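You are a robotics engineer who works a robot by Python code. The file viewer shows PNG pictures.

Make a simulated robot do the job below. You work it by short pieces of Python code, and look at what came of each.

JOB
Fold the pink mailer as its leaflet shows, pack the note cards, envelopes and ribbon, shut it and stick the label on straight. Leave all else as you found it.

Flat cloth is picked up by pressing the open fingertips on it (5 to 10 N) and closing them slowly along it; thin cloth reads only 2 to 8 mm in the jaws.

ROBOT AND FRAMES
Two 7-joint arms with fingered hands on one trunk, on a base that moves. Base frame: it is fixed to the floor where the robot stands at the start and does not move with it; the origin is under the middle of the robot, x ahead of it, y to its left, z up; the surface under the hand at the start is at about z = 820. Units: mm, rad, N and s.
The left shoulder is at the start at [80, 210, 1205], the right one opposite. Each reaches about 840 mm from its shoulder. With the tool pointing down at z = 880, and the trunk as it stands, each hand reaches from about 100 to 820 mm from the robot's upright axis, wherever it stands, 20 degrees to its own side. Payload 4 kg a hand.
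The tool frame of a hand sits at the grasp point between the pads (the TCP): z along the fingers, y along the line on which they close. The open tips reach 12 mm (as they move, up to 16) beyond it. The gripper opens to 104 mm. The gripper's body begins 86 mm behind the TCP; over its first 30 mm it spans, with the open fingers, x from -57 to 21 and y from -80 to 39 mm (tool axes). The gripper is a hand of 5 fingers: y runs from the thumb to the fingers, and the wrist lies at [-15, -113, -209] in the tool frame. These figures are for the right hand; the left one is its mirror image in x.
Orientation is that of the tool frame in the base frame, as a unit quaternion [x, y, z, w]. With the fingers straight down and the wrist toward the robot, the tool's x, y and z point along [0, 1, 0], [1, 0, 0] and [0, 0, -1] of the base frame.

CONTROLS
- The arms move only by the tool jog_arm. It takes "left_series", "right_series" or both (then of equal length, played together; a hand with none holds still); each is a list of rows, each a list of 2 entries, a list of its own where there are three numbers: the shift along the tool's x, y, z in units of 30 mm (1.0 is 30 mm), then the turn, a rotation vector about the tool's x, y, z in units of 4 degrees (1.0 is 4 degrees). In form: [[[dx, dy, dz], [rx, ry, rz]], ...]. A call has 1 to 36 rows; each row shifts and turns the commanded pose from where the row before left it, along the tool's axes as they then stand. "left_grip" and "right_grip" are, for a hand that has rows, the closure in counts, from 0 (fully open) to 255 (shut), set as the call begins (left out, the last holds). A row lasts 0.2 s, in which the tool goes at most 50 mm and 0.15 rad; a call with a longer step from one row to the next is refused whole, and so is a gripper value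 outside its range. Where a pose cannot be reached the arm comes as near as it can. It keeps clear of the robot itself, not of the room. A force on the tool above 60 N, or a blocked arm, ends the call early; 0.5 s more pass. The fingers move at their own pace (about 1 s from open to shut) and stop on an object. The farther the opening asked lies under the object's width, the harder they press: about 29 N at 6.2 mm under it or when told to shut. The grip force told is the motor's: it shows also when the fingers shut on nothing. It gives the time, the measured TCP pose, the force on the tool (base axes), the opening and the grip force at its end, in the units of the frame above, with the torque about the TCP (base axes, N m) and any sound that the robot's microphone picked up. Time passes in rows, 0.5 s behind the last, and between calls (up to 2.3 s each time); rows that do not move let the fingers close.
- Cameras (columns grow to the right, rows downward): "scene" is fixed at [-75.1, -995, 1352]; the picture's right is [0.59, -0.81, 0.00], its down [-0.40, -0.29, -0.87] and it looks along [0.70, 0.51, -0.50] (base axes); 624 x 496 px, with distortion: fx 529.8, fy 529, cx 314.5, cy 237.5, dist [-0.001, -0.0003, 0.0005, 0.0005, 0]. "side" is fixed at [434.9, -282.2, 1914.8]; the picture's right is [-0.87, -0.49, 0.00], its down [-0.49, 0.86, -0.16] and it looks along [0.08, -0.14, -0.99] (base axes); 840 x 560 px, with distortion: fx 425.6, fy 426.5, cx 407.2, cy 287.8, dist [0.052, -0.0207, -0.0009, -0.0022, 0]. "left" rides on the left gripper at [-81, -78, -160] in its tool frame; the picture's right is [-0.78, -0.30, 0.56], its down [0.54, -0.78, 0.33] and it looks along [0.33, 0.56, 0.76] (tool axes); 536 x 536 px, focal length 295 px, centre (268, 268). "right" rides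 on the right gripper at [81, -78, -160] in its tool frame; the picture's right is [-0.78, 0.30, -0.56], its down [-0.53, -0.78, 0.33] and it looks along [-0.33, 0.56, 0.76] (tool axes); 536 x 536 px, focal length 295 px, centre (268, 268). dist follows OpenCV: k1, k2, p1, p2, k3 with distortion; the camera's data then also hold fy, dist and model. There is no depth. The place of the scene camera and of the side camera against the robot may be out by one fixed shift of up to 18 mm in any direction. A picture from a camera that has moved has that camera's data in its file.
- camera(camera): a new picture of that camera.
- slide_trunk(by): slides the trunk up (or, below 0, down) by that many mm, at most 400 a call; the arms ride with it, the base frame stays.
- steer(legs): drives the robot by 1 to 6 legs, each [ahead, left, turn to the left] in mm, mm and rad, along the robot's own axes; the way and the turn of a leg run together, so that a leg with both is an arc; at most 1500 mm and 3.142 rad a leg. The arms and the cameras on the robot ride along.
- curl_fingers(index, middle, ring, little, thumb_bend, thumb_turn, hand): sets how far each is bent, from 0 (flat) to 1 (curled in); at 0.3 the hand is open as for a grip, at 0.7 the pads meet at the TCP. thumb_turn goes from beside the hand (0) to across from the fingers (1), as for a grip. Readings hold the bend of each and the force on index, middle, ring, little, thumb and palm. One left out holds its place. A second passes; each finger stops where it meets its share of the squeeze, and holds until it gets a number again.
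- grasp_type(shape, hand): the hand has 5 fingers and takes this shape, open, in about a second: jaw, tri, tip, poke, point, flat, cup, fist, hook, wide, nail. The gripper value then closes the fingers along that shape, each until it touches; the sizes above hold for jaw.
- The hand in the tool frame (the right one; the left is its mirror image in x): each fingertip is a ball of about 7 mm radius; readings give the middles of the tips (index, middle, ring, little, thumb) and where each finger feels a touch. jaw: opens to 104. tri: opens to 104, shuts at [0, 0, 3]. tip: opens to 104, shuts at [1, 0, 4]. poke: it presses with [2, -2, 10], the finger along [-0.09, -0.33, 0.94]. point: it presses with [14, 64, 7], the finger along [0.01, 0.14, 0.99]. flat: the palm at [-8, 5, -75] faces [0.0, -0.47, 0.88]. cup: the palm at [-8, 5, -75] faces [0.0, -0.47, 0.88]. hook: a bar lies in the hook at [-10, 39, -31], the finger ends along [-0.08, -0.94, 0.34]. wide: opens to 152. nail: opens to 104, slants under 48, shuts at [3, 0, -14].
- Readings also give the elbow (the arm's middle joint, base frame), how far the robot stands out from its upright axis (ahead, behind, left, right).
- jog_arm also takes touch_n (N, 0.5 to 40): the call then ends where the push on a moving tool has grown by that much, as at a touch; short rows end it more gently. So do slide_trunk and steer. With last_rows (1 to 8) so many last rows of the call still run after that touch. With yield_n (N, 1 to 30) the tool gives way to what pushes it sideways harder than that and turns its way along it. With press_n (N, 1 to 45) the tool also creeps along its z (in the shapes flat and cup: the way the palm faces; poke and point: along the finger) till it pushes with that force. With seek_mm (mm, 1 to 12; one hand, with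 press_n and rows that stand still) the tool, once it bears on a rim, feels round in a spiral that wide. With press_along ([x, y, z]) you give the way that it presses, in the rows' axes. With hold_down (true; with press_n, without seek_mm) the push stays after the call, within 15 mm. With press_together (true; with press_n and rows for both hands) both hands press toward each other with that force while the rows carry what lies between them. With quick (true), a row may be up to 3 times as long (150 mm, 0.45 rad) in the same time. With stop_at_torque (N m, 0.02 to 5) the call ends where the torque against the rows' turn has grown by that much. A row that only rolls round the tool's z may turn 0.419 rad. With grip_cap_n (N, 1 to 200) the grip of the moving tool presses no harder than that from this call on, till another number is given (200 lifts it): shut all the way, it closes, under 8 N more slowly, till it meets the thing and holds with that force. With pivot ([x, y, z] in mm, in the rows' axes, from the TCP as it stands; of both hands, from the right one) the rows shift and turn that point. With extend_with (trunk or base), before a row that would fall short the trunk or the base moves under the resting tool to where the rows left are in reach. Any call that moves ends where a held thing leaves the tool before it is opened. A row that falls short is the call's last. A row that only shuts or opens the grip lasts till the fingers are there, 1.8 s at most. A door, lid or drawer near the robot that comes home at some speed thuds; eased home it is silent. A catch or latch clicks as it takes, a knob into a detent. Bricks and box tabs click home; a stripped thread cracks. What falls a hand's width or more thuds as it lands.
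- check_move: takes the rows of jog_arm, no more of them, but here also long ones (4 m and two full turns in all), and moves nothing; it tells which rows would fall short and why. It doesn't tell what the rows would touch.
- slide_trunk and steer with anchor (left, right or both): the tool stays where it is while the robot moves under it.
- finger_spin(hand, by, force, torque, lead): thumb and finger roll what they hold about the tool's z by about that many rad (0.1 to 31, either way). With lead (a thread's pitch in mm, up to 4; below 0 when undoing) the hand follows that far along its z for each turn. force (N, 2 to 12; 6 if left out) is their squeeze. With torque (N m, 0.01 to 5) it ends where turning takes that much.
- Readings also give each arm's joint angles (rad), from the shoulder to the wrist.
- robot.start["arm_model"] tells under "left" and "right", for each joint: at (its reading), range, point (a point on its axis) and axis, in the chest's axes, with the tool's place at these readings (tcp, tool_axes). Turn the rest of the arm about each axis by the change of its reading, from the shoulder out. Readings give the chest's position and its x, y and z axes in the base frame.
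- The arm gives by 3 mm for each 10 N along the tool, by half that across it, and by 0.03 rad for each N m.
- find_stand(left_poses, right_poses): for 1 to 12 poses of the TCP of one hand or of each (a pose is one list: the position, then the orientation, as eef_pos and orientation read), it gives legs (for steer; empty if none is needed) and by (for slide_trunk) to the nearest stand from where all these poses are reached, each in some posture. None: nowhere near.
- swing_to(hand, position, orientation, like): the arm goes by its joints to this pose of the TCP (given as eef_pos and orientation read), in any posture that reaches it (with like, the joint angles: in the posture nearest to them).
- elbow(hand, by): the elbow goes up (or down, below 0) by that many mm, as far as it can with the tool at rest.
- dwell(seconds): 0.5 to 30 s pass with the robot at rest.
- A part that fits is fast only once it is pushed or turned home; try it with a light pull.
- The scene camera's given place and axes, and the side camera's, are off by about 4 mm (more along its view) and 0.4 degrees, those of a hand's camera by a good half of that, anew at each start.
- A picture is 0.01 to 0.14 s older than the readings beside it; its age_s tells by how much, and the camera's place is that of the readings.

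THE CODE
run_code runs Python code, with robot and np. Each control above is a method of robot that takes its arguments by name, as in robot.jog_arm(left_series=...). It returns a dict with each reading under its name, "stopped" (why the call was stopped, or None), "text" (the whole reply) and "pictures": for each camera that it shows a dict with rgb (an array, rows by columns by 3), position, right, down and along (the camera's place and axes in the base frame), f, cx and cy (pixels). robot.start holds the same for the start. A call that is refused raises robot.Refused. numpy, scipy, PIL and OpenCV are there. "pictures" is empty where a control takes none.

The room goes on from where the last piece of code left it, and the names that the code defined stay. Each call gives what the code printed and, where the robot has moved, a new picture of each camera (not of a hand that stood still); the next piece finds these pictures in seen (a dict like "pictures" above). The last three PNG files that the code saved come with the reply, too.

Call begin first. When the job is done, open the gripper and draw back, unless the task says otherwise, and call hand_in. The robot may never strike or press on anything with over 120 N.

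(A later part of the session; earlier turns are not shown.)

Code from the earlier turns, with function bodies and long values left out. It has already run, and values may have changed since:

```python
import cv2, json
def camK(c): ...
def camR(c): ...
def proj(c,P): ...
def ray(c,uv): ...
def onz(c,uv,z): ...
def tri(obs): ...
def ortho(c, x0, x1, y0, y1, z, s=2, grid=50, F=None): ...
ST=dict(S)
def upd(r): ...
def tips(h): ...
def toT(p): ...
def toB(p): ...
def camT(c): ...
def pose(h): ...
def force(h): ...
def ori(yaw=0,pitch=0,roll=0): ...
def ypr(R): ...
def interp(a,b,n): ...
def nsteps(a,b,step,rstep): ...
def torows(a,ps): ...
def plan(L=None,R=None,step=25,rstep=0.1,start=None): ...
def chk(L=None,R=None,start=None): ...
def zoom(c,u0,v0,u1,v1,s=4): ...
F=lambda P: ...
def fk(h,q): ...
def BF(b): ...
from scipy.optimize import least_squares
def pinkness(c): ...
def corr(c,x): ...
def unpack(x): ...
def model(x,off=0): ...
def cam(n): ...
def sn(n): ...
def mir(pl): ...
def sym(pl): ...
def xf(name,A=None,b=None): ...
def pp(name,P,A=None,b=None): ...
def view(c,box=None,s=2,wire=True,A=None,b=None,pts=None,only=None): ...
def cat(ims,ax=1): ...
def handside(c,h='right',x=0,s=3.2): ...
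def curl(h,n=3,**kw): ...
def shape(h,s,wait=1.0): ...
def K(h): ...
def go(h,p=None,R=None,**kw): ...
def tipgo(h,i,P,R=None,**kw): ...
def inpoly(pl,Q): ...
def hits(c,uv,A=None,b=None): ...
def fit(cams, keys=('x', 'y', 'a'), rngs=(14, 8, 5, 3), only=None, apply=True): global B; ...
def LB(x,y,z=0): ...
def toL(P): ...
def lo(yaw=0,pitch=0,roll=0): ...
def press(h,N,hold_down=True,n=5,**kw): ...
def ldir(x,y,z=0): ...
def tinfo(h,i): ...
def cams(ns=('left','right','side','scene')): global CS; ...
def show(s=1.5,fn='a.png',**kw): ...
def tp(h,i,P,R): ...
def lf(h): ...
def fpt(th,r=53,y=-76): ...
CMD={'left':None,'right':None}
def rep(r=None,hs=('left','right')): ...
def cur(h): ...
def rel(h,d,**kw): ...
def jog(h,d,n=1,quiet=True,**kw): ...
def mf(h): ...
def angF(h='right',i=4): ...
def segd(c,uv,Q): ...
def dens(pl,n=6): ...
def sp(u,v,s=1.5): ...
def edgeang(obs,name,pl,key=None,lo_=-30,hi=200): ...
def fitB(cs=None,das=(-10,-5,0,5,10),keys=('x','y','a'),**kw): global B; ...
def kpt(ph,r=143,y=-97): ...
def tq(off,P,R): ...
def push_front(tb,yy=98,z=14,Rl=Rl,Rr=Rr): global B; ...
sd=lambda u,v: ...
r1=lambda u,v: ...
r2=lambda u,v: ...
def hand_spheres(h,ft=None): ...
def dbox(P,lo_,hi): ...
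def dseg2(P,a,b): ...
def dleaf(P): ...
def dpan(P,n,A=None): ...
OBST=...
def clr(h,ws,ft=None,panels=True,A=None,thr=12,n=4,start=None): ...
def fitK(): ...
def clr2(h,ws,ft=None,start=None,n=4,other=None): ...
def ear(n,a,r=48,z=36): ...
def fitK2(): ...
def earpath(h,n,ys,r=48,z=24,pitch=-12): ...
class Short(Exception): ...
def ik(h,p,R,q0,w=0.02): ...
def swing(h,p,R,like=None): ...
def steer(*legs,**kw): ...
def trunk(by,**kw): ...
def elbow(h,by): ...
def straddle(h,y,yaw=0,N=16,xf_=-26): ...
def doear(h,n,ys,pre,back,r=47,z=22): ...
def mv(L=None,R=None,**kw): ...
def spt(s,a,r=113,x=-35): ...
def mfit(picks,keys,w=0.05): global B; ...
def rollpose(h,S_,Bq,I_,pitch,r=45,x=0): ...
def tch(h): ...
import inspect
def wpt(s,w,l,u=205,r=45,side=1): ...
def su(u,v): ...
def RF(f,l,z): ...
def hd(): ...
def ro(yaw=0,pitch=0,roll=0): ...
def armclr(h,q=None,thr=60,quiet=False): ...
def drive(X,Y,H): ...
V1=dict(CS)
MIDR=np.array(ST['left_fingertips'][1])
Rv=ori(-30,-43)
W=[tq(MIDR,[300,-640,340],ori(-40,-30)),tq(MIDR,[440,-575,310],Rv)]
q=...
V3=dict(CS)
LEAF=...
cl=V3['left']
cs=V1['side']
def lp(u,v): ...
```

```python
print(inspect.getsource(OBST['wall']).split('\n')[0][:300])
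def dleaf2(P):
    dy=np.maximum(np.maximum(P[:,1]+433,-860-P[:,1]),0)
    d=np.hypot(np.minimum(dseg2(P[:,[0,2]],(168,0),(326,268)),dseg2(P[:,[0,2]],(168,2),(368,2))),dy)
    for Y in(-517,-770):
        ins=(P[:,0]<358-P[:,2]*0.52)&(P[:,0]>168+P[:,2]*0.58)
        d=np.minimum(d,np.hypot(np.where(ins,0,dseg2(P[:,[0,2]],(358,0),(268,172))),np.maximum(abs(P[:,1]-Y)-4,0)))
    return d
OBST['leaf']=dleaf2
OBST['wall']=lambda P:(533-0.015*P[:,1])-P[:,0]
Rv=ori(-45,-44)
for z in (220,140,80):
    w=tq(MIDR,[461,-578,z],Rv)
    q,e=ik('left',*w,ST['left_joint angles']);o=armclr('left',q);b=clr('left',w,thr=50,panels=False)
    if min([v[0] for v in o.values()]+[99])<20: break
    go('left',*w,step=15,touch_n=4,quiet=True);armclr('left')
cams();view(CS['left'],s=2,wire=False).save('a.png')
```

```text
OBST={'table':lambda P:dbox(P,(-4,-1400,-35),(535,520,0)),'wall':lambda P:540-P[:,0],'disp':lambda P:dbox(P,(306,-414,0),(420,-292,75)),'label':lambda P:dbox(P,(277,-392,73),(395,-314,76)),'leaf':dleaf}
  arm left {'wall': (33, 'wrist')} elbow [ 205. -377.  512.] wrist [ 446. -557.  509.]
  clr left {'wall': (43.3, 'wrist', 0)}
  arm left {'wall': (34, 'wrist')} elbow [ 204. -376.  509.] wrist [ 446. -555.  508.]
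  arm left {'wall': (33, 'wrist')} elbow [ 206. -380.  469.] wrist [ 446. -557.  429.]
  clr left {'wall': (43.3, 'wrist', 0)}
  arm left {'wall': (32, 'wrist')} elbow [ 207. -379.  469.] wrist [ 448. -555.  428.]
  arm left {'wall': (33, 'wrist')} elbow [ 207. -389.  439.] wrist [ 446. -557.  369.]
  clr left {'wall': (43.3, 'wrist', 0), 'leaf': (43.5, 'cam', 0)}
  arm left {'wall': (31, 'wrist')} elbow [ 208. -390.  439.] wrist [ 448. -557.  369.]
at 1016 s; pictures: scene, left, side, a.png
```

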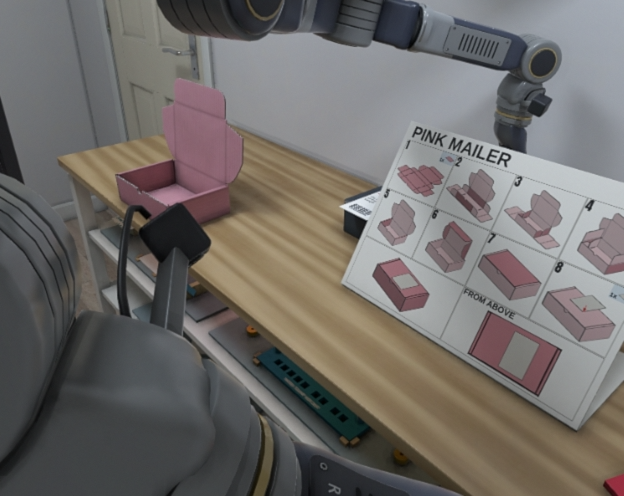

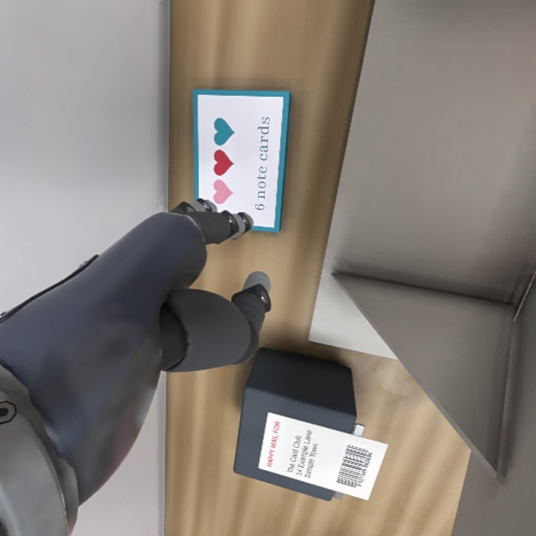

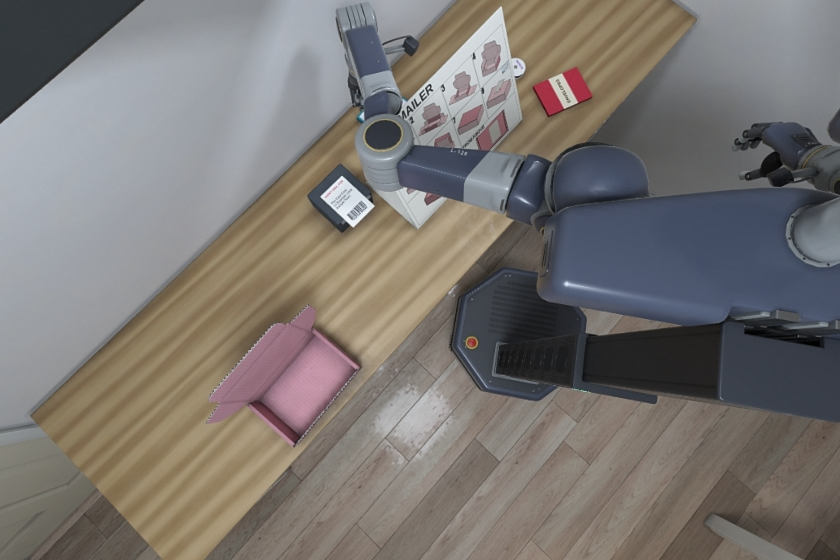

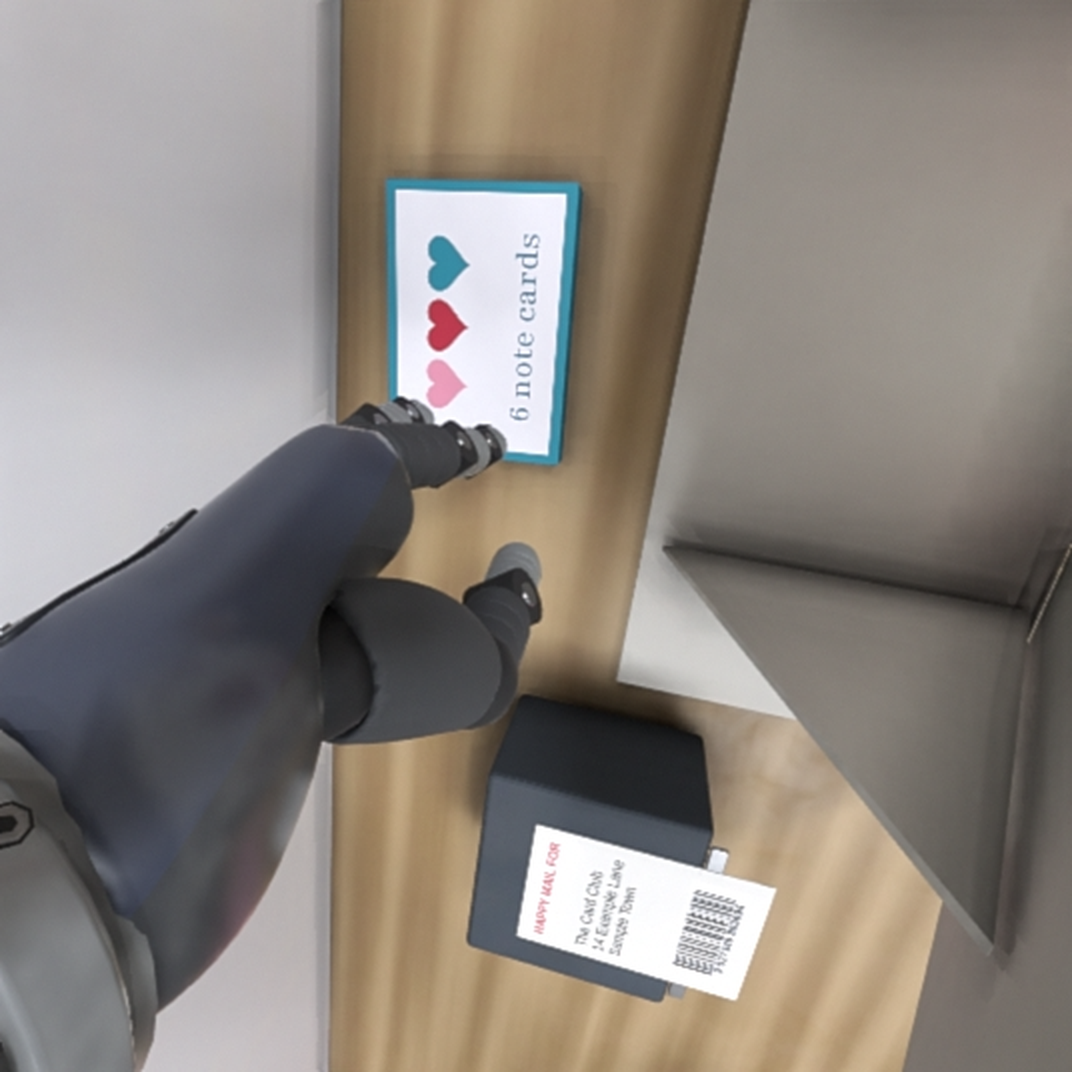

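```python
def rectfit(c,maskf,z,L,Wd,x0,verbose=True):
    # fit rectangle (centre, yaw of long axis) to the outer boundary of a colour mask
    rgb=c['rgb'].astype(float);m=maskf(rgb).astype(np.uint8)
    cs,_=cv2.findContours(cv2.resize(m*255,None,fx=3,fy=3,interpolation=cv2.INTER_LINEAR)//128,cv2.RETR_EXTERNAL,cv2.CHAIN_APPROX_NONE)
    P=np.concatenate([k[:,0] for k in cs if len(k)>60]).astype(float);P=onz(c,(P+.5)/3,z)[:,:2]
    P=P[np.linalg.norm(P-x0[:2],axis=1)<L*1.1]
    def res(v):
        a=np.radians(v[2]);Q=(P-v[:2])@np.array([[np.cos(a),-np.sin(a)],[np.sin(a),np.cos(a)]])
        return np.maximum(abs(Q[:,0])-L/2,abs(Q[:,1])-Wd/2)
    v=np.array(x0,float)
    for fs in (10,3,1): v=least_squares(res,v,loss='cauchy',f_scale=fs).x
    if verbose: print('rect',v.round(1),'inl',(abs(res(v))<1.5).mean().round(2))
    return v
def rcorn(v,L,Wd,z):
    a=np.radians(v[2]);return np.array([[v[0]+s*L/2*np.cos(a)-t*Wd/2*np.sin(a),v[1]+s*L/2*np.sin(a)+t*Wd/2*np.cos(a),z] for s,t in((1,1),(1,-1),(-1,-1),(-1,1))])
teal=lambda r:(r[...,2]-r[...,0]>35)&(r[...,1]-r[...,0]>25)
CV=rectfit(CS['left'],teal,24,122.5,88.5,[463,-613,94.5])
go('left',*tq(MIDR,[460,-578,42],Rv),step=8,touch_n=3,quiet=True)
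jog('left',[0,0,-18],18,touch_n=2);print(tips('left')[1],mf('left'),ST['left_finger forces'],ST['left_fingertips'][1]);armclr('left')
```

```text
rect [ 460.3 -613.2   94.1] inl 0.48
[ 462.99 -578.85   23.09] [-0.2  0.1  0.2] [0.1, 0.1, 0.0, 0.1, 0.0, 0.1] [10.8, 105.5, -19.2]
  arm left {'wall': (33, 'wrist'), 'leaf': (39, 'fore')} elbow [ 205. -406.  411.] wrist [ 447. -556.  313.]
at 1022 s; pictures: scene, left, side
```

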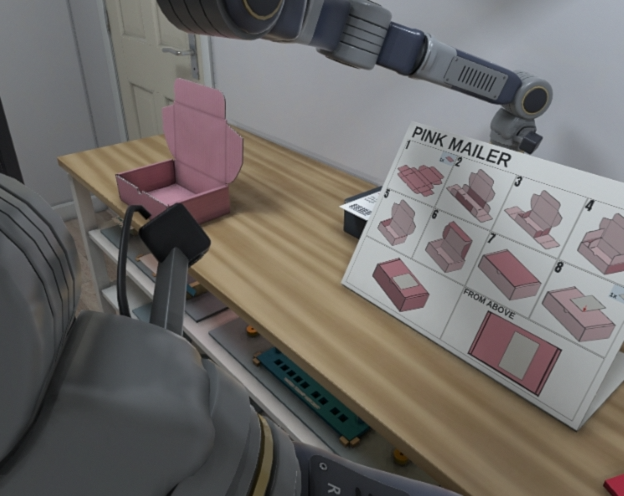

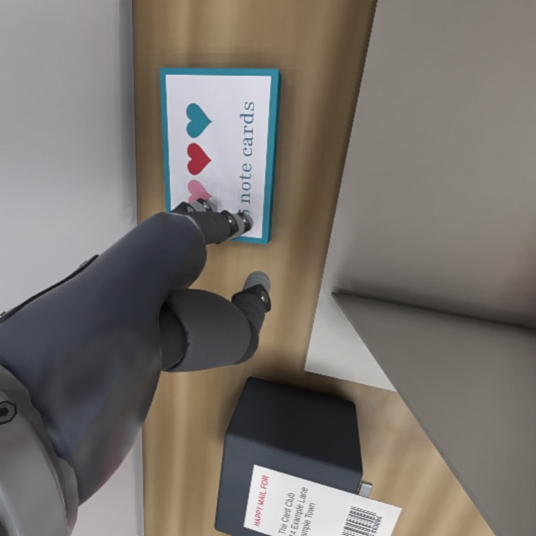

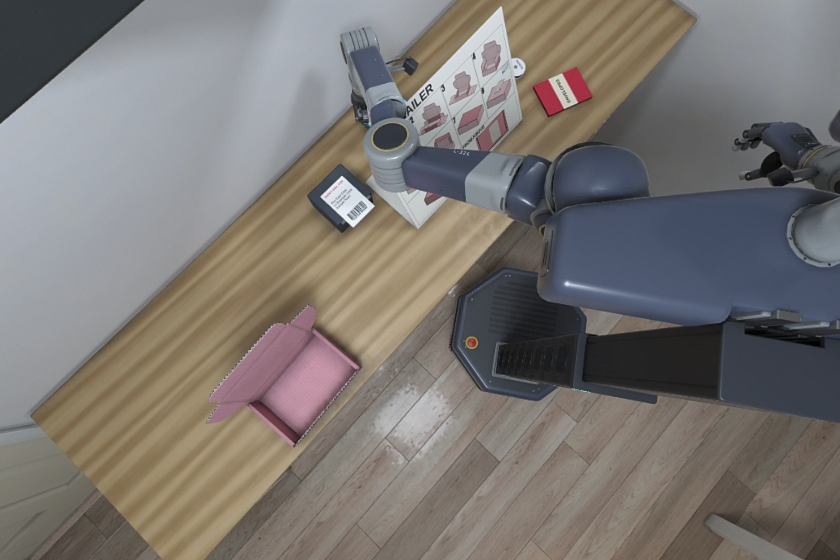

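```python
r=jog('left',[0,0,-10],14,touch_n=2);print(tips('left')[:2],mf('left'),ST['left_finger forces'],ST['left_fingertips'][1]);armclr('left')
upd(robot.dwell(seconds=0.6));print(tips('left')[:2],force('left'),ST['left_finger forces'])
cams();
for z in (12,16,20): CV=rectfit(CS['left'],teal,z,122.5,88.5,CV)
view(CS['left'],(120,40,330,280),4,wire=False,pts=rcorn(CV,122.5,88.5,20)).save('a.png')
```

```text
left p [ 390.7 -524.3   80.5] ypr [-44.8 -43.8  -0.1] F [-1.1  0.6  0.9] w 41.8 ff [0.1, 0.5, 0.1, 0.1, 0.1, 0.1]
  STOPPED: stopped in row 6 (left hand): the force on the tool changed by as much as was asked; the c
[[ 429.62 -576.87   31.63]
 [ 462.56 -581.81   21.9 ]] [-0.2  0.1  0.2] [0.1, 0.5, 0.1, 0.1, 0.1, 0.1] [9.8, 106.6, -21.1]
  arm left {'wall': (33, 'wrist'), 'leaf': (37, 'fore')} elbow [ 205. -405.  409.] wrist [ 446. -555.  310.]
[[ 429.96 -578.65   31.28]
 [ 462.6  -579.71   21.29]] [ 0.05 -0.19  1.2 ] [0.1, 0.7, 0.1, 0.0, 0.0, 0.0]
rect [ 462.2 -613.9   93.9] inl 0.46
rect [ 461.6 -616.6   93.9] inl 0.32
rect [ 461.1 -615.7   94.2] inl 0.48
at 1024 s; pictures: scene, side, a.png
```

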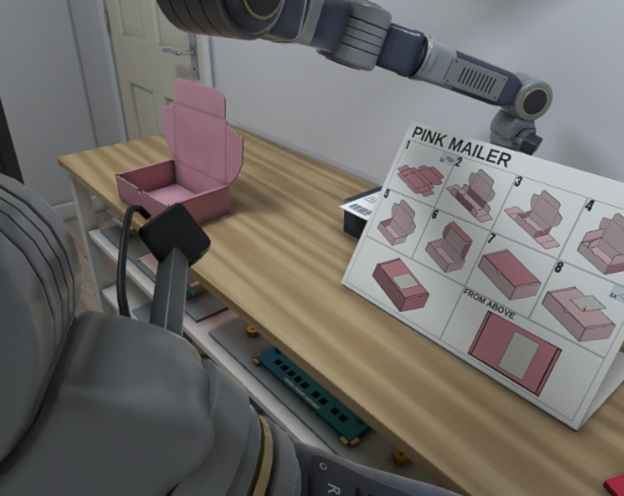

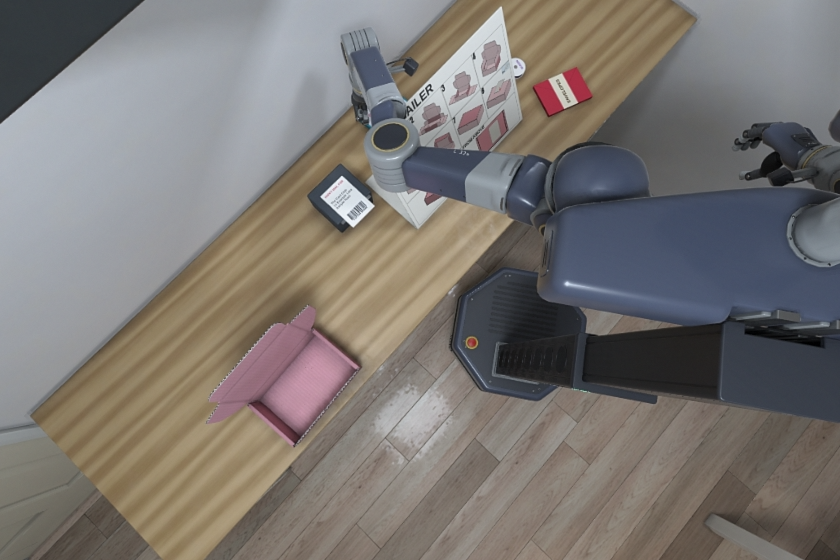

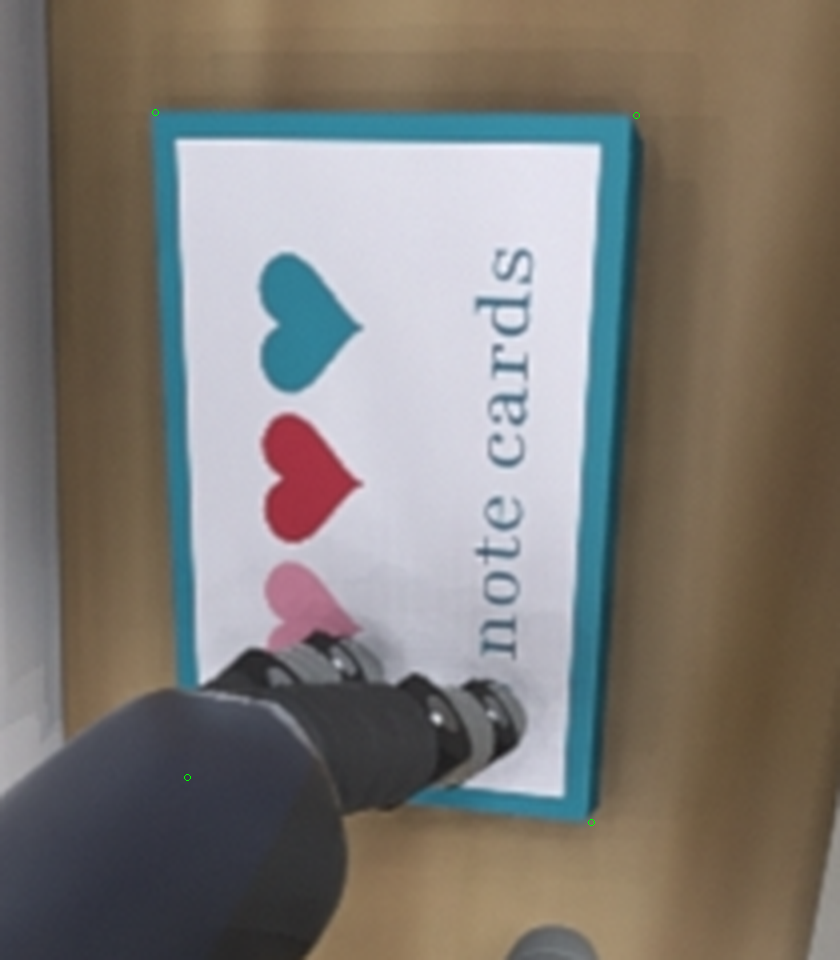

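```python
CMD['left']=None
jog('left',[0,0,-1.5],2,hold=2);print(tips('left')[1],mf('left'),ST['left_finger forces'],ST['left_fingertips'][1])
for i in range(2):
    jog('left',[1.5,15,0],6,hold=2,keep=True);print(tips('left')[1],mf('left'),ST['left_finger forces'],ST['left_fingertips'][1])
cams();CV=rectfit(CS['left'],teal,15,123,88.5,CV)
view(CS['left'],(120,0,330,280),3,wire=False,pts=rcorn(CV,123,88.5,15)).save('a.png')
```

```text
[ 464.08 -578.52   21.58] [-0.9  0.1  2.7] [0.1, 2.5, 0.0, 0.0, 0.0, 0.0] [11.6, 107.3, -20.8]
[ 464.27 -565.66   20.39] [ 1.1 -0.5  2.9] [0.1, 3.1, 0.0, 0.0, 0.0, 0.0] [9.4, 106.2, -18.7]
[ 467.69 -550.48   21.54] [-0.3 -0.1  2.2] [0.0, 2.3, 0.1, 0.0, 0.0, 0.1] [12.5, 106.8, -20.4]
rect [ 461.5 -617.7   94.1] inl 0.46
at 1030 s; pictures: scene, left, side, a.png
```

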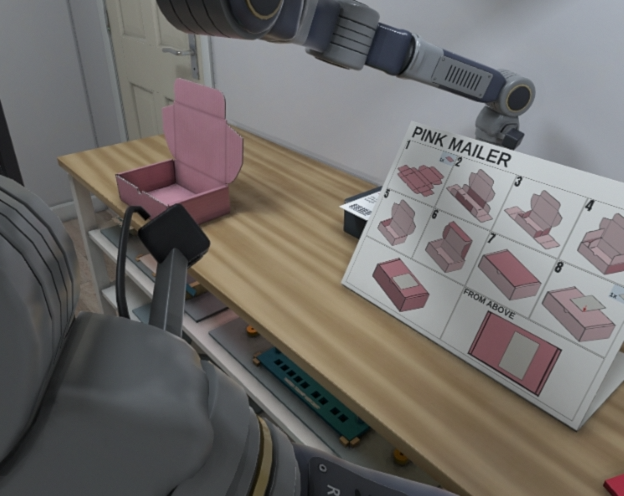

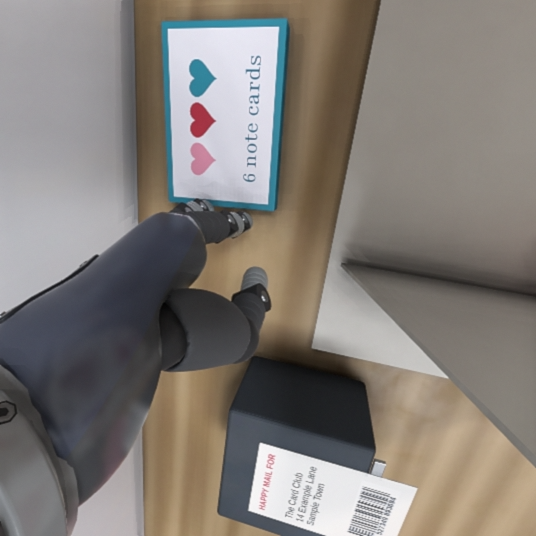

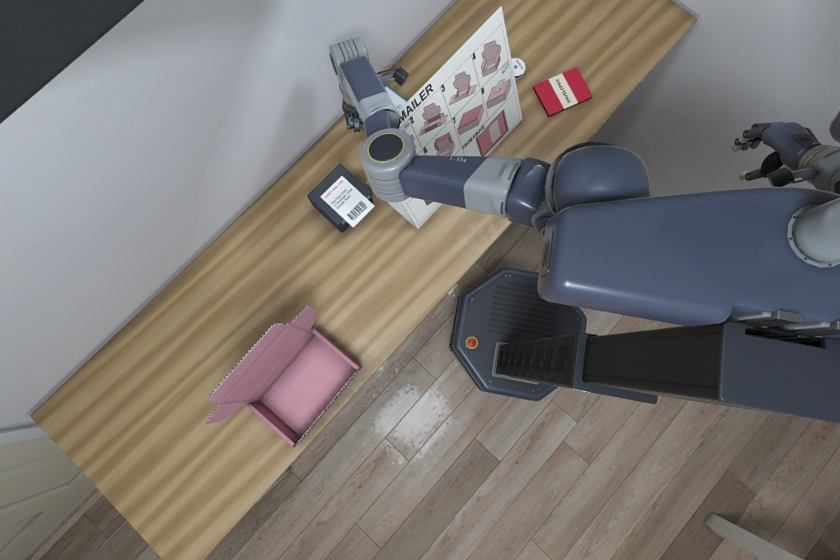

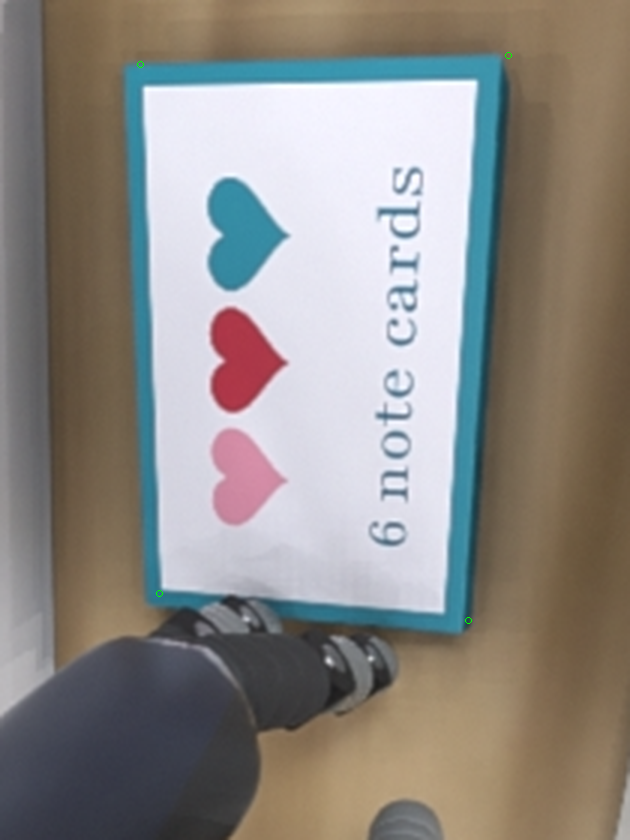

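```python
CMD['left']=None
rel('left',[-3,-25,55],step=8,quiet=True)
curl('left',4,index=0,middle=1,ring=0,little=1);upd(robot.dwell(seconds=1))
FT=np.array(ST['left_fingertips']);print(FT.tolist(),ST['left_bend'])
PM=(FT[0]+FT[2])/2
for yaw in(-45,-55,-65,-75):
    R_=ori(yaw,-44);print(yaw,((FT-PM)@R_.T).round(0).tolist())
elbow('left',60);armclr('left')
```

```text
[[-11.0, 95.6, -25.3], [9.5, -2.3, -1.6], [27.7, 35.7, -7.5], [33.1, -7.5, -66.3], [-12.6, 21.6, -15.9]] [0.0, 0.74, 0.51, 1.0, 0.92, 0.92]
-45 [[6.0, -33.0, -14.0], [-41.0, 43.0, 37.0], [-6.0, 33.0, 14.0], [5.0, 30.0, 87.0], [-37.0, 8.0, 30.0]]
-55 [[0.0, -34.0, -14.0], [-33.0, 49.0, 37.0], [-0.0, 34.0, 14.0], [10.0, 29.0, 87.0], [-36.0, 14.0, 30.0]]
-65 [[-6.0, -33.0, -14.0], [-24.0, 54.0, 37.0], [6.0, 33.0, 14.0], [15.0, 27.0, 87.0], [-33.0, 20.0, 30.0]]
-75 [[-12.0, -32.0, -14.0], [-14.0, 57.0, 37.0], [12.0, 32.0, 14.0], [19.0, 24.0, 87.0], [-29.0, 26.0, 30.0]]
  elbow left [ 217. -409.  496.] [1.26, 1.536, -2.129, 0.829, 1.909, -1.262, -0.276]
  arm left {'wall': (33, 'wrist')} elbow [ 218. -406.  492.] wrist [ 447. -551.  361.]
at 1039 s; pictures: scene, left, side
```

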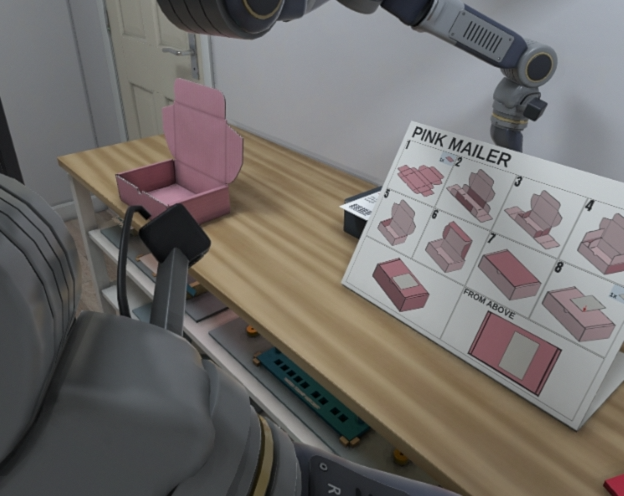

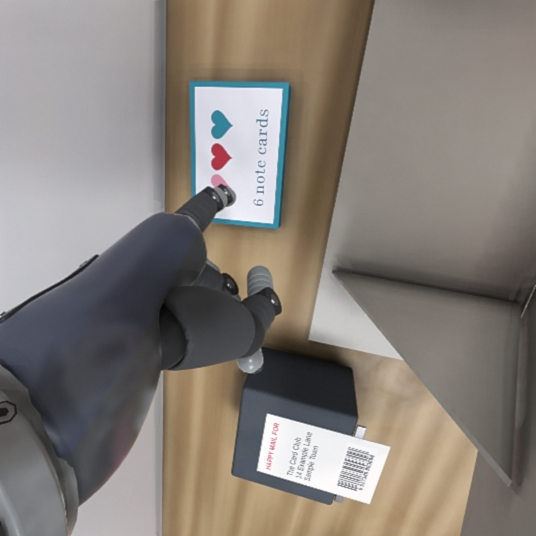

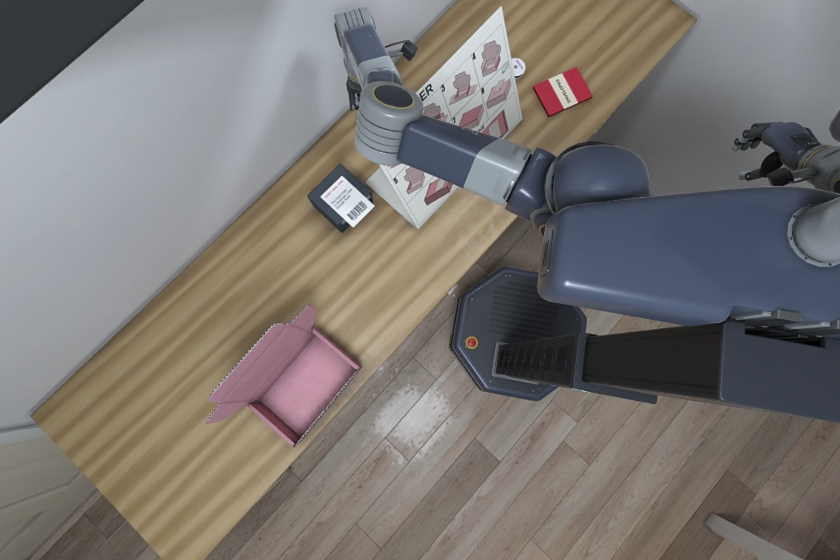

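```python
rel('left',[0,0,15],step=8,quiet=True)
shape('left','flat',2.5)
FT=np.array(ST['left_fingertips']);print(FT.tolist(),ST['left_bend'],ST['left_finger forces'])
PM=(FT[0]+FT[2])/2
for yaw in(-55,-65,-75,-85):
    R_=ori(yaw,-44);print(yaw,((FT-PM)@R_.T).round(0).tolist())
```

```text
[[-11.0, 95.6, -25.3], [10.3, 106.0, -20.4], [33.6, 96.6, -24.4], [54.9, 75.6, -36.1], [-41.9, 57.0, -46.8]] [0.0, 0.0, 0.01, 0.0, 0.32, 0.0] [0.1, 0.0, 0.0, 0.0, 0.0, 0.0]
-55 [[-18.0, -13.0, 1.0], [1.0, -4.0, -10.0], [18.0, 13.0, -1.0], [32.0, 31.0, 22.0], [-51.0, -20.0, 43.0]]
-65 [[-20.0, -9.0, 1.0], [1.0, -4.0, -10.0], [20.0, 9.0, -1.0], [37.0, 25.0, 22.0], [-54.0, -11.0, 43.0]]
-75 [[-22.0, -6.0, 1.0], [0.0, -4.0, -10.0], [22.0, 6.0, -1.0], [40.0, 18.0, 22.0], [-55.0, -1.0, 43.0]]
-85 [[-22.0, -2.0, 1.0], [-1.0, -4.0, -10.0], [22.0, 2.0, -1.0], [43.0, 11.0, 22.0], [-54.0, 8.0, 43.0]]
at 1043 s; pictures: scene, left, side
```

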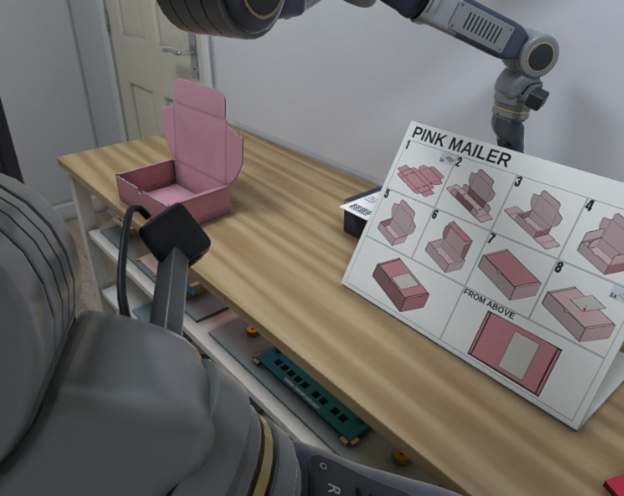

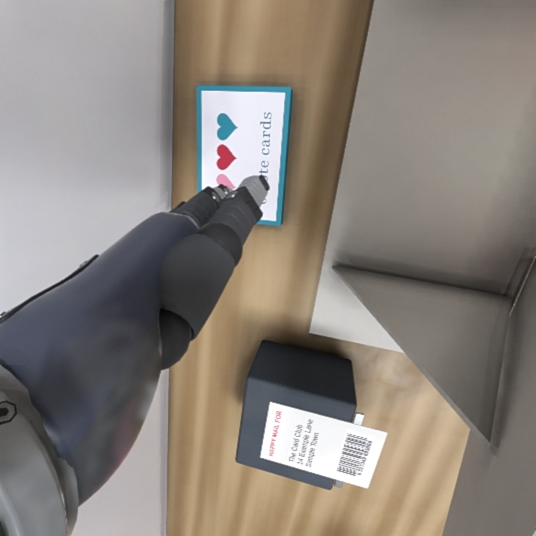

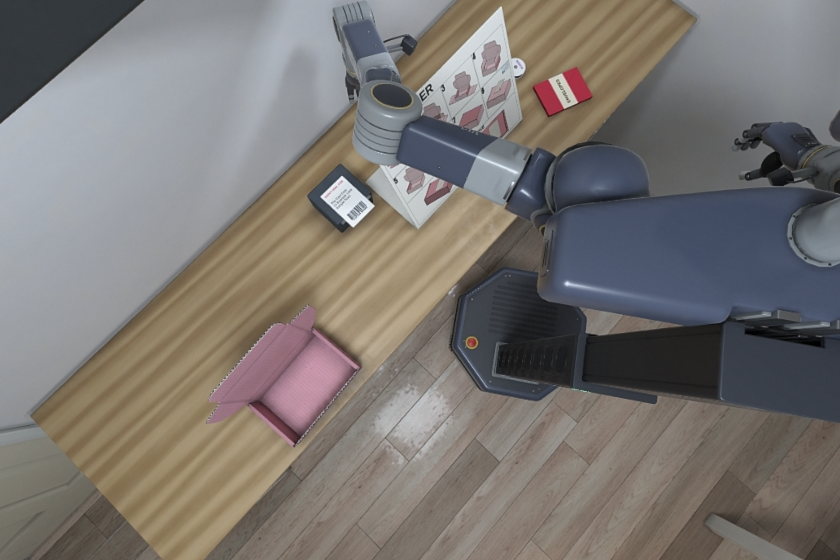

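```python
curl('left',2,index=0.13,middle=0.62,little=0.5,thumb_bend=0.6,thumb_turn=0);upd(robot.dwell(seconds=1))
FT=np.array(ST['left_fingertips']);print(FT.tolist(),ST['left_bend'],ST['left_finger forces'])
PM=(FT[0]+FT[2])/2
for yaw in(-55,-60,-65):
    R_=ori(yaw,-43);print(yaw,((FT-PM)@R_.T).round(0).tolist())
Rv=ori(-58,-43)
q=np.array(ST['left_joint angles'])
for P in ([468,-695,70],[468,-695,9],[478,-560,9],[478,-430,9]):
    w=tq(PM,P,Rv);q,e=ik('left',*w,q);print(P,q.round(2),round(e,2));armclr('left',q);clr('left',w,thr=50,panels=False)
```

```text
[[-8.7, 81.8, -9.9], [12.2, 39.0, 8.5], [33.6, 96.6, -24.4], [49.7, 41.1, -14.7], [-73.3, 25.0, -41.9]] [0.13, 0.44, 0.01, 0.46, 0.92, 0.21] [0.0, 0.0, 0.0, 0.1, 0.0, 0.0]
-55 [[-23.0, -4.0, -0.0], [-31.0, 44.0, 15.0], [23.0, 4.0, 0.0], [9.0, 52.0, 31.0], [-87.0, -25.0, 62.0]]
-60 [[-23.0, -2.0, -0.0], [-27.0, 47.0, 15.0], [23.0, 2.0, 0.0], [14.0, 51.0, 31.0], [-89.0, -17.0, 62.0]]
-65 [[-24.0, 0.0, -0.0], [-23.0, 49.0, 15.0], [24.0, -0.0, 0.0], [18.0, 49.0, 31.0], [-90.0, -9.0, 62.0]]
[468, -695, 70] [ 0.87  1.42 -2.07  0.45  1.92 -1.32 -0.46] 0.0
  arm left {'wall': (20, 'wrist')} elbow [ 230. -520.  458.] wrist [ 461. -679.  349.]
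  clr left {'wall': (30.1, 'wrist', 0), 'leaf': (31.1, 'cam', 0)}
[468, -695, 9] [ 0.75  1.26 -2.06  0.17  1.94 -1.27 -0.58] 0.0
  arm left {'wall': (20, 'wrist'), 'leaf': (30, 'fore')} elbow [ 216. -553.  409.] wrist [ 461. -679.  288.]
  clr left {'table': (1.7, 'f0', 0), 'wall': (30.1, 'wrist', 0), 'leaf': (29.5, 'cam', 0)}
[478, -560, 9] [ 1.11  1.31 -2.11  0.43  1.89 -1.2  -0.69] 0.0
  arm left {'wall': (8, 'wrist'), 'leaf': (40, 'fore')} elbow [ 221. -449.  426.] wrist [ 471. -544.  288.]
  clr left {'table': (1.7, 'f0', 0), 'wall': (18.0, 'wrist', 0), 'leaf': (38.2, 'cam', 0)}
[478, -430, 9] [ 1.33  1.3  -2.11  0.37  1.9  -1.19 -0.95] 0.0
  arm left {'wall': (6, 'wrist'), 'leaf': (41, 'fore')} elbow [ 204. -390.  423.] wrist [ 471. -414.  288.]
  clr left {'table': (1.7, 'f0', 0), 'wall': (16.1, 'wrist', 0), 'disp': (18.6, 'th', 0), 'label': (38.7, 'th', 0), 'leaf': (38.2, 'cam', 0)}
at 1047 s; pictures: scene, left, side
```

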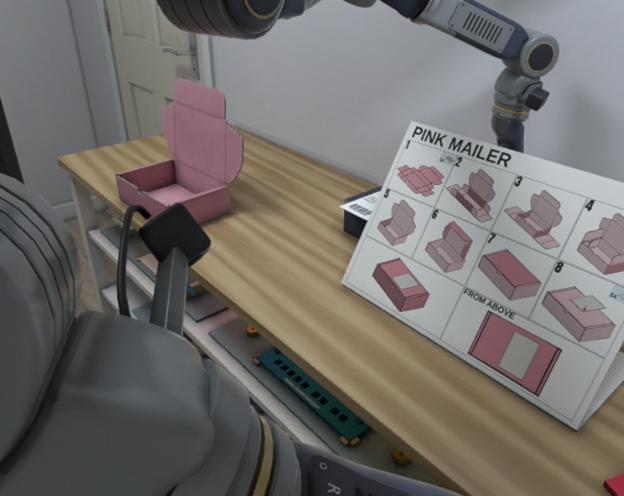

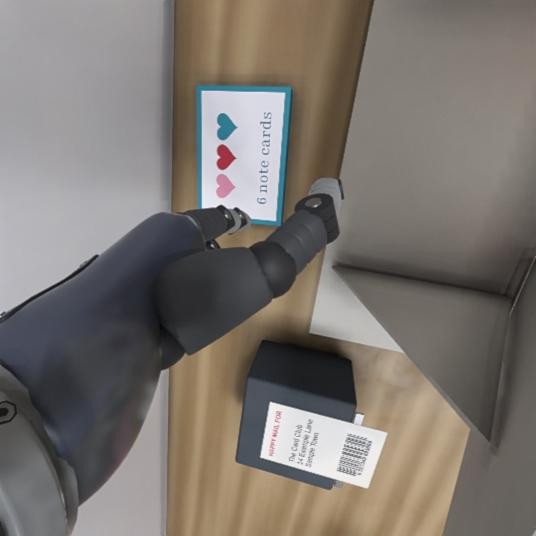

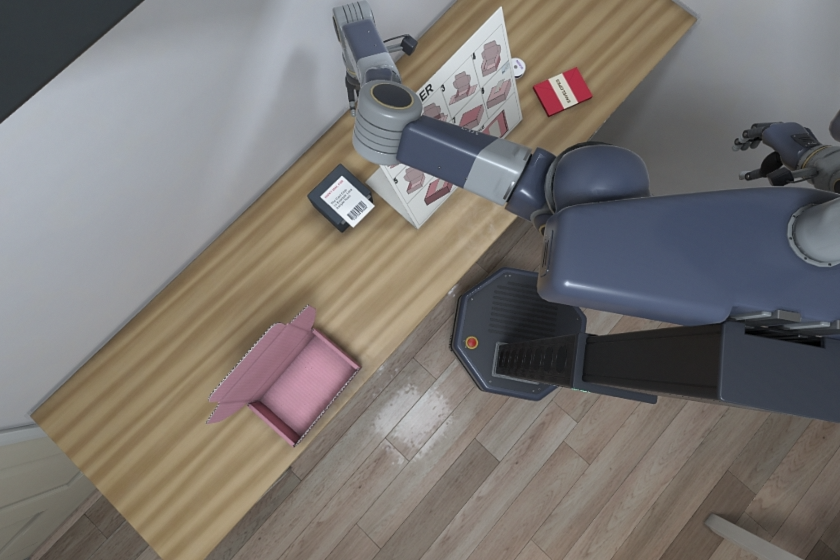

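```python
curl('left',3,middle=0.85,little=0.7);upd(robot.dwell(seconds=1))
FT=np.array(ST['left_fingertips']);print(FT.tolist(),ST['left_bend'],ST['left_finger forces'])
PM=(FT[0]+FT[2])/2
Rv=ori(-59,-40);print(((FT-PM)@Rv.T).round(0).tolist())
go('left',*tq(PM,[455,-600,95],Rv),step=10,quiet=True,touch_n=4);armclr('left')
drive(-286,-590,hd());armclr('left')
w=tq(PM,[467,-697,60],Rv);q,e=ik('left',*w,ST['left_joint angles']);print(q.round(2),e);armclr('left',q);clr('left',w,thr=50,panels=False)
go('left',*w,step=10,quiet=True,touch_n=4);armclr('left')
w=tq(PM,[467,-697,9],Rv);q,e=ik('left',*w,ST['left_joint angles']);print(q.round(2),e);armclr('left',q);clr('left',w,thr=50,panels=False)
cams();CV=rectfit(CS['left'],teal,15,124,89.5,CV)
view(CS['left'],s=2,wire=False,pts=rcorn(CV,124,89.5,15)).save('a.png')
```

```text
[[-8.7, 81.8, -9.9], [8.8, -13.0, -27.9], [33.6, 96.6, -24.4], [49.6, 8.0, -13.1], [-97.7, -8.3, -57.9]] [0.13, 0.85, 0.01, 0.7, 0.37, 0.18] [0.1, 0.0, 0.0, 0.0, 0.0, 0.0]
[[-23.0, -2.0, -1.0], [-40.0, 59.0, 74.0], [23.0, 2.0, 1.0], [-2.0, 75.0, 49.0], [-119.0, -15.0, 94.0]]
  arm left {'wall': (40, 'wrist')} elbow [ 219. -407.  498.] wrist [ 440. -569.  374.]
  left p [ 405.4 -585.1  140. ] ypr [-59.4 -40.1  -0.1] F [0.1 0.4 0. ] w 112.8 ff [0.0, 0.0, 0.1, 0.0, 0.0, 0.1]
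  right p [-262.2 -978.6  248.4] ypr [-41.6   5.   -0. ] F [-0.2 -0.   0. ] w 42.8 ff [0.1, 0.1, 0.0, 0.0, 0.0, 0.0]
  chest [-284.51 -593.38  493.4 ] -56.9
  axis [-288. -591.    0.]
  arm left {'wall': (38, 'wrist')} elbow [ 221. -453.  498.] wrist [ 442. -615.  374.]
[ 1.06  1.44 -2.08  0.65  1.89 -1.21 -0.46] 1.4697563337210838e-05
  arm left {'wall': (28, 'wrist')} elbow [ 232. -509.  464.] wrist [ 453. -669.  337.]
  clr left {'wall': (38.1, 'wrist', 0), 'leaf': (18.4, 'cam', 0)}
  arm left {'wall': (29, 'wrist')} elbow [ 230. -501.  461.] wrist [ 452. -662.  337.]
[ 0.99  1.31 -2.06  0.48  1.86 -1.16 -0.53] 1.4808733756778573e-05
  arm left {'wall': (28, 'wrist'), 'leaf': (34, 'fore')} elbow [ 226. -527.  424.] wrist [ 453. -669.  286.]
  clr left {'table': (1.2, 'f0', 0), 'wall': (38.1, 'wrist', 0), 'leaf': (23.5, 'cam', 0)}
rect [ 462.4 -615.1   94.3] inl 0.34
at 1058 s; pictures: scene, right, left, side, a.png
```

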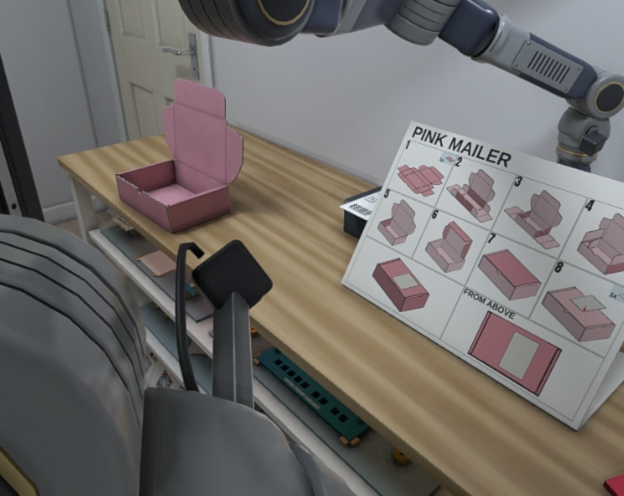

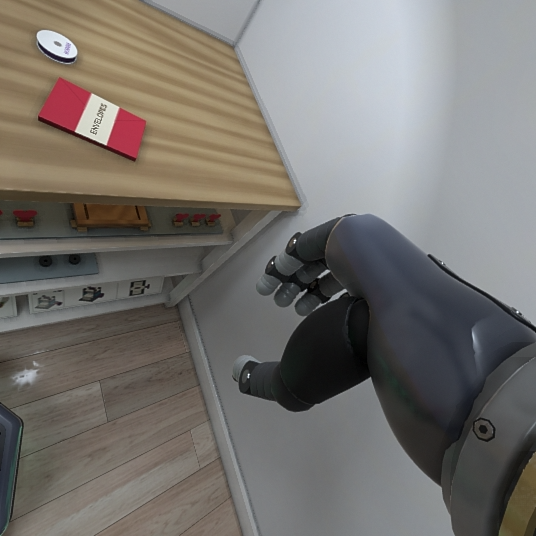

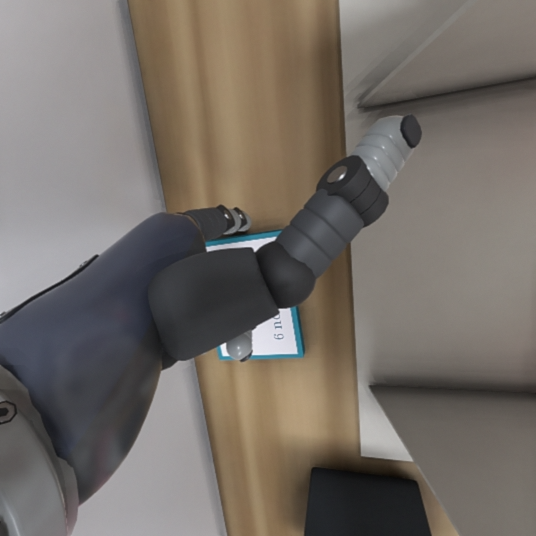

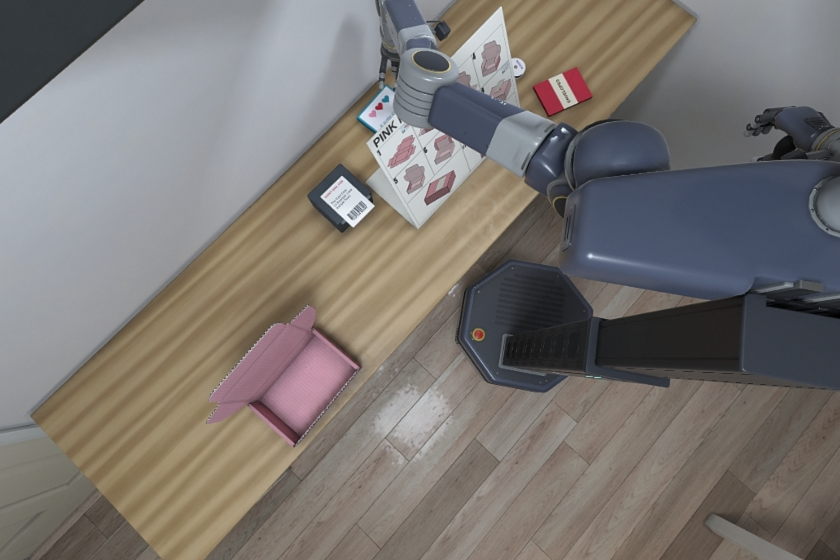

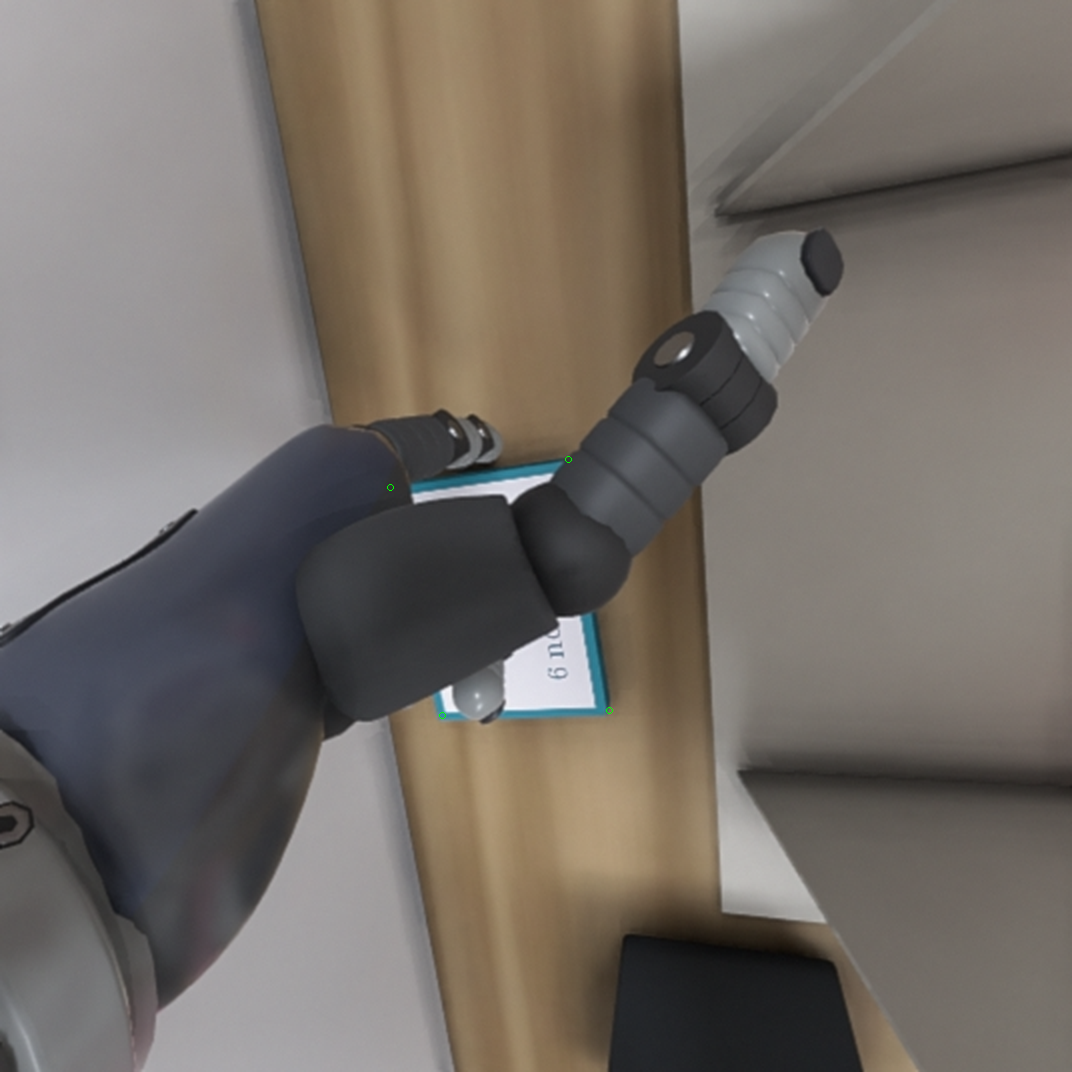

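```python
print(tips('left')[[0,2]])
CMD['left']=None
go('left',*tq(PM,[467,-699,30],Rv),step=6,quiet=True,touch_n=3,hold=2);print(tips('left')[[0,2]])
r=go('left',*tq(PM,[467,-699,10.5],Rv),step=2.5,quiet=True,touch_n=2.5,hold=2);print(tips('left')[[0,2]],mf('left'));armclr('left')
assert not r['stopped']
for P,yw in (([467,-680,10.5],-59),([468,-650,10.5],-62),([471,-610,10.5],-65)):
    r=go('left',*tq(PM,P,ori(yw,-40)),step=4,quiet=True,touch_n=4,hold=2);print(tips('left')[[0,2]].round(0).tolist(),mf('left'),ST['left_finger forces'])
    if r['stopped']: break
armclr('left')
cams();CV=rectfit(CS['left'],teal,15,124,89.5,[468,-541,91])
view(CS['left'],s=2,wire=False,pts=rcorn(CV,124,89.5,15)).save('a.png')
```

```text
[[ 443.2  -694.62   58.74]
 [ 490.13 -690.93   60.43]]
[[ 443.95 -700.87   28.95]
 [ 490.81 -696.45   30.64]]
[[ 443.5  -702.01   10.55]
 [ 490.37 -697.59   12.24]] [ 0.1  0.2 -0.2]
  arm left {'wall': (28, 'wrist'), 'leaf': (37, 'fore')} elbow [ 228. -524.  428.] wrist [ 453. -668.  290.]
[[446.0, -683.0, 9.0], [492.0, -679.0, 10.0]] [-0.3  0.2 -0.1] [0.1, 0.0, 0.1, 0.1, 0.1, 0.0]
[[444.0, -652.0, 10.0], [491.0, -650.0, 11.0]] [-0.4 -0.2  0.2] [0.0, 0.0, 0.0, 0.0, 0.0, 0.0]
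[[447.0, -612.0, 9.0], [494.0, -612.0, 11.0]] [-0.3 -0.   0. ] [0.2, 0.1, 0.0, 0.0, 0.0, 0.0]
  arm left {'wall': (21, 'wrist'), 'leaf': (37, 'fore')} elbow [ 218. -469.  430.] wrist [ 459. -578.  287.]
rect [ 469.1 -538.1   89.5] inl 0.47
at 1070 s; pictures: scene, left, side, a.png
```

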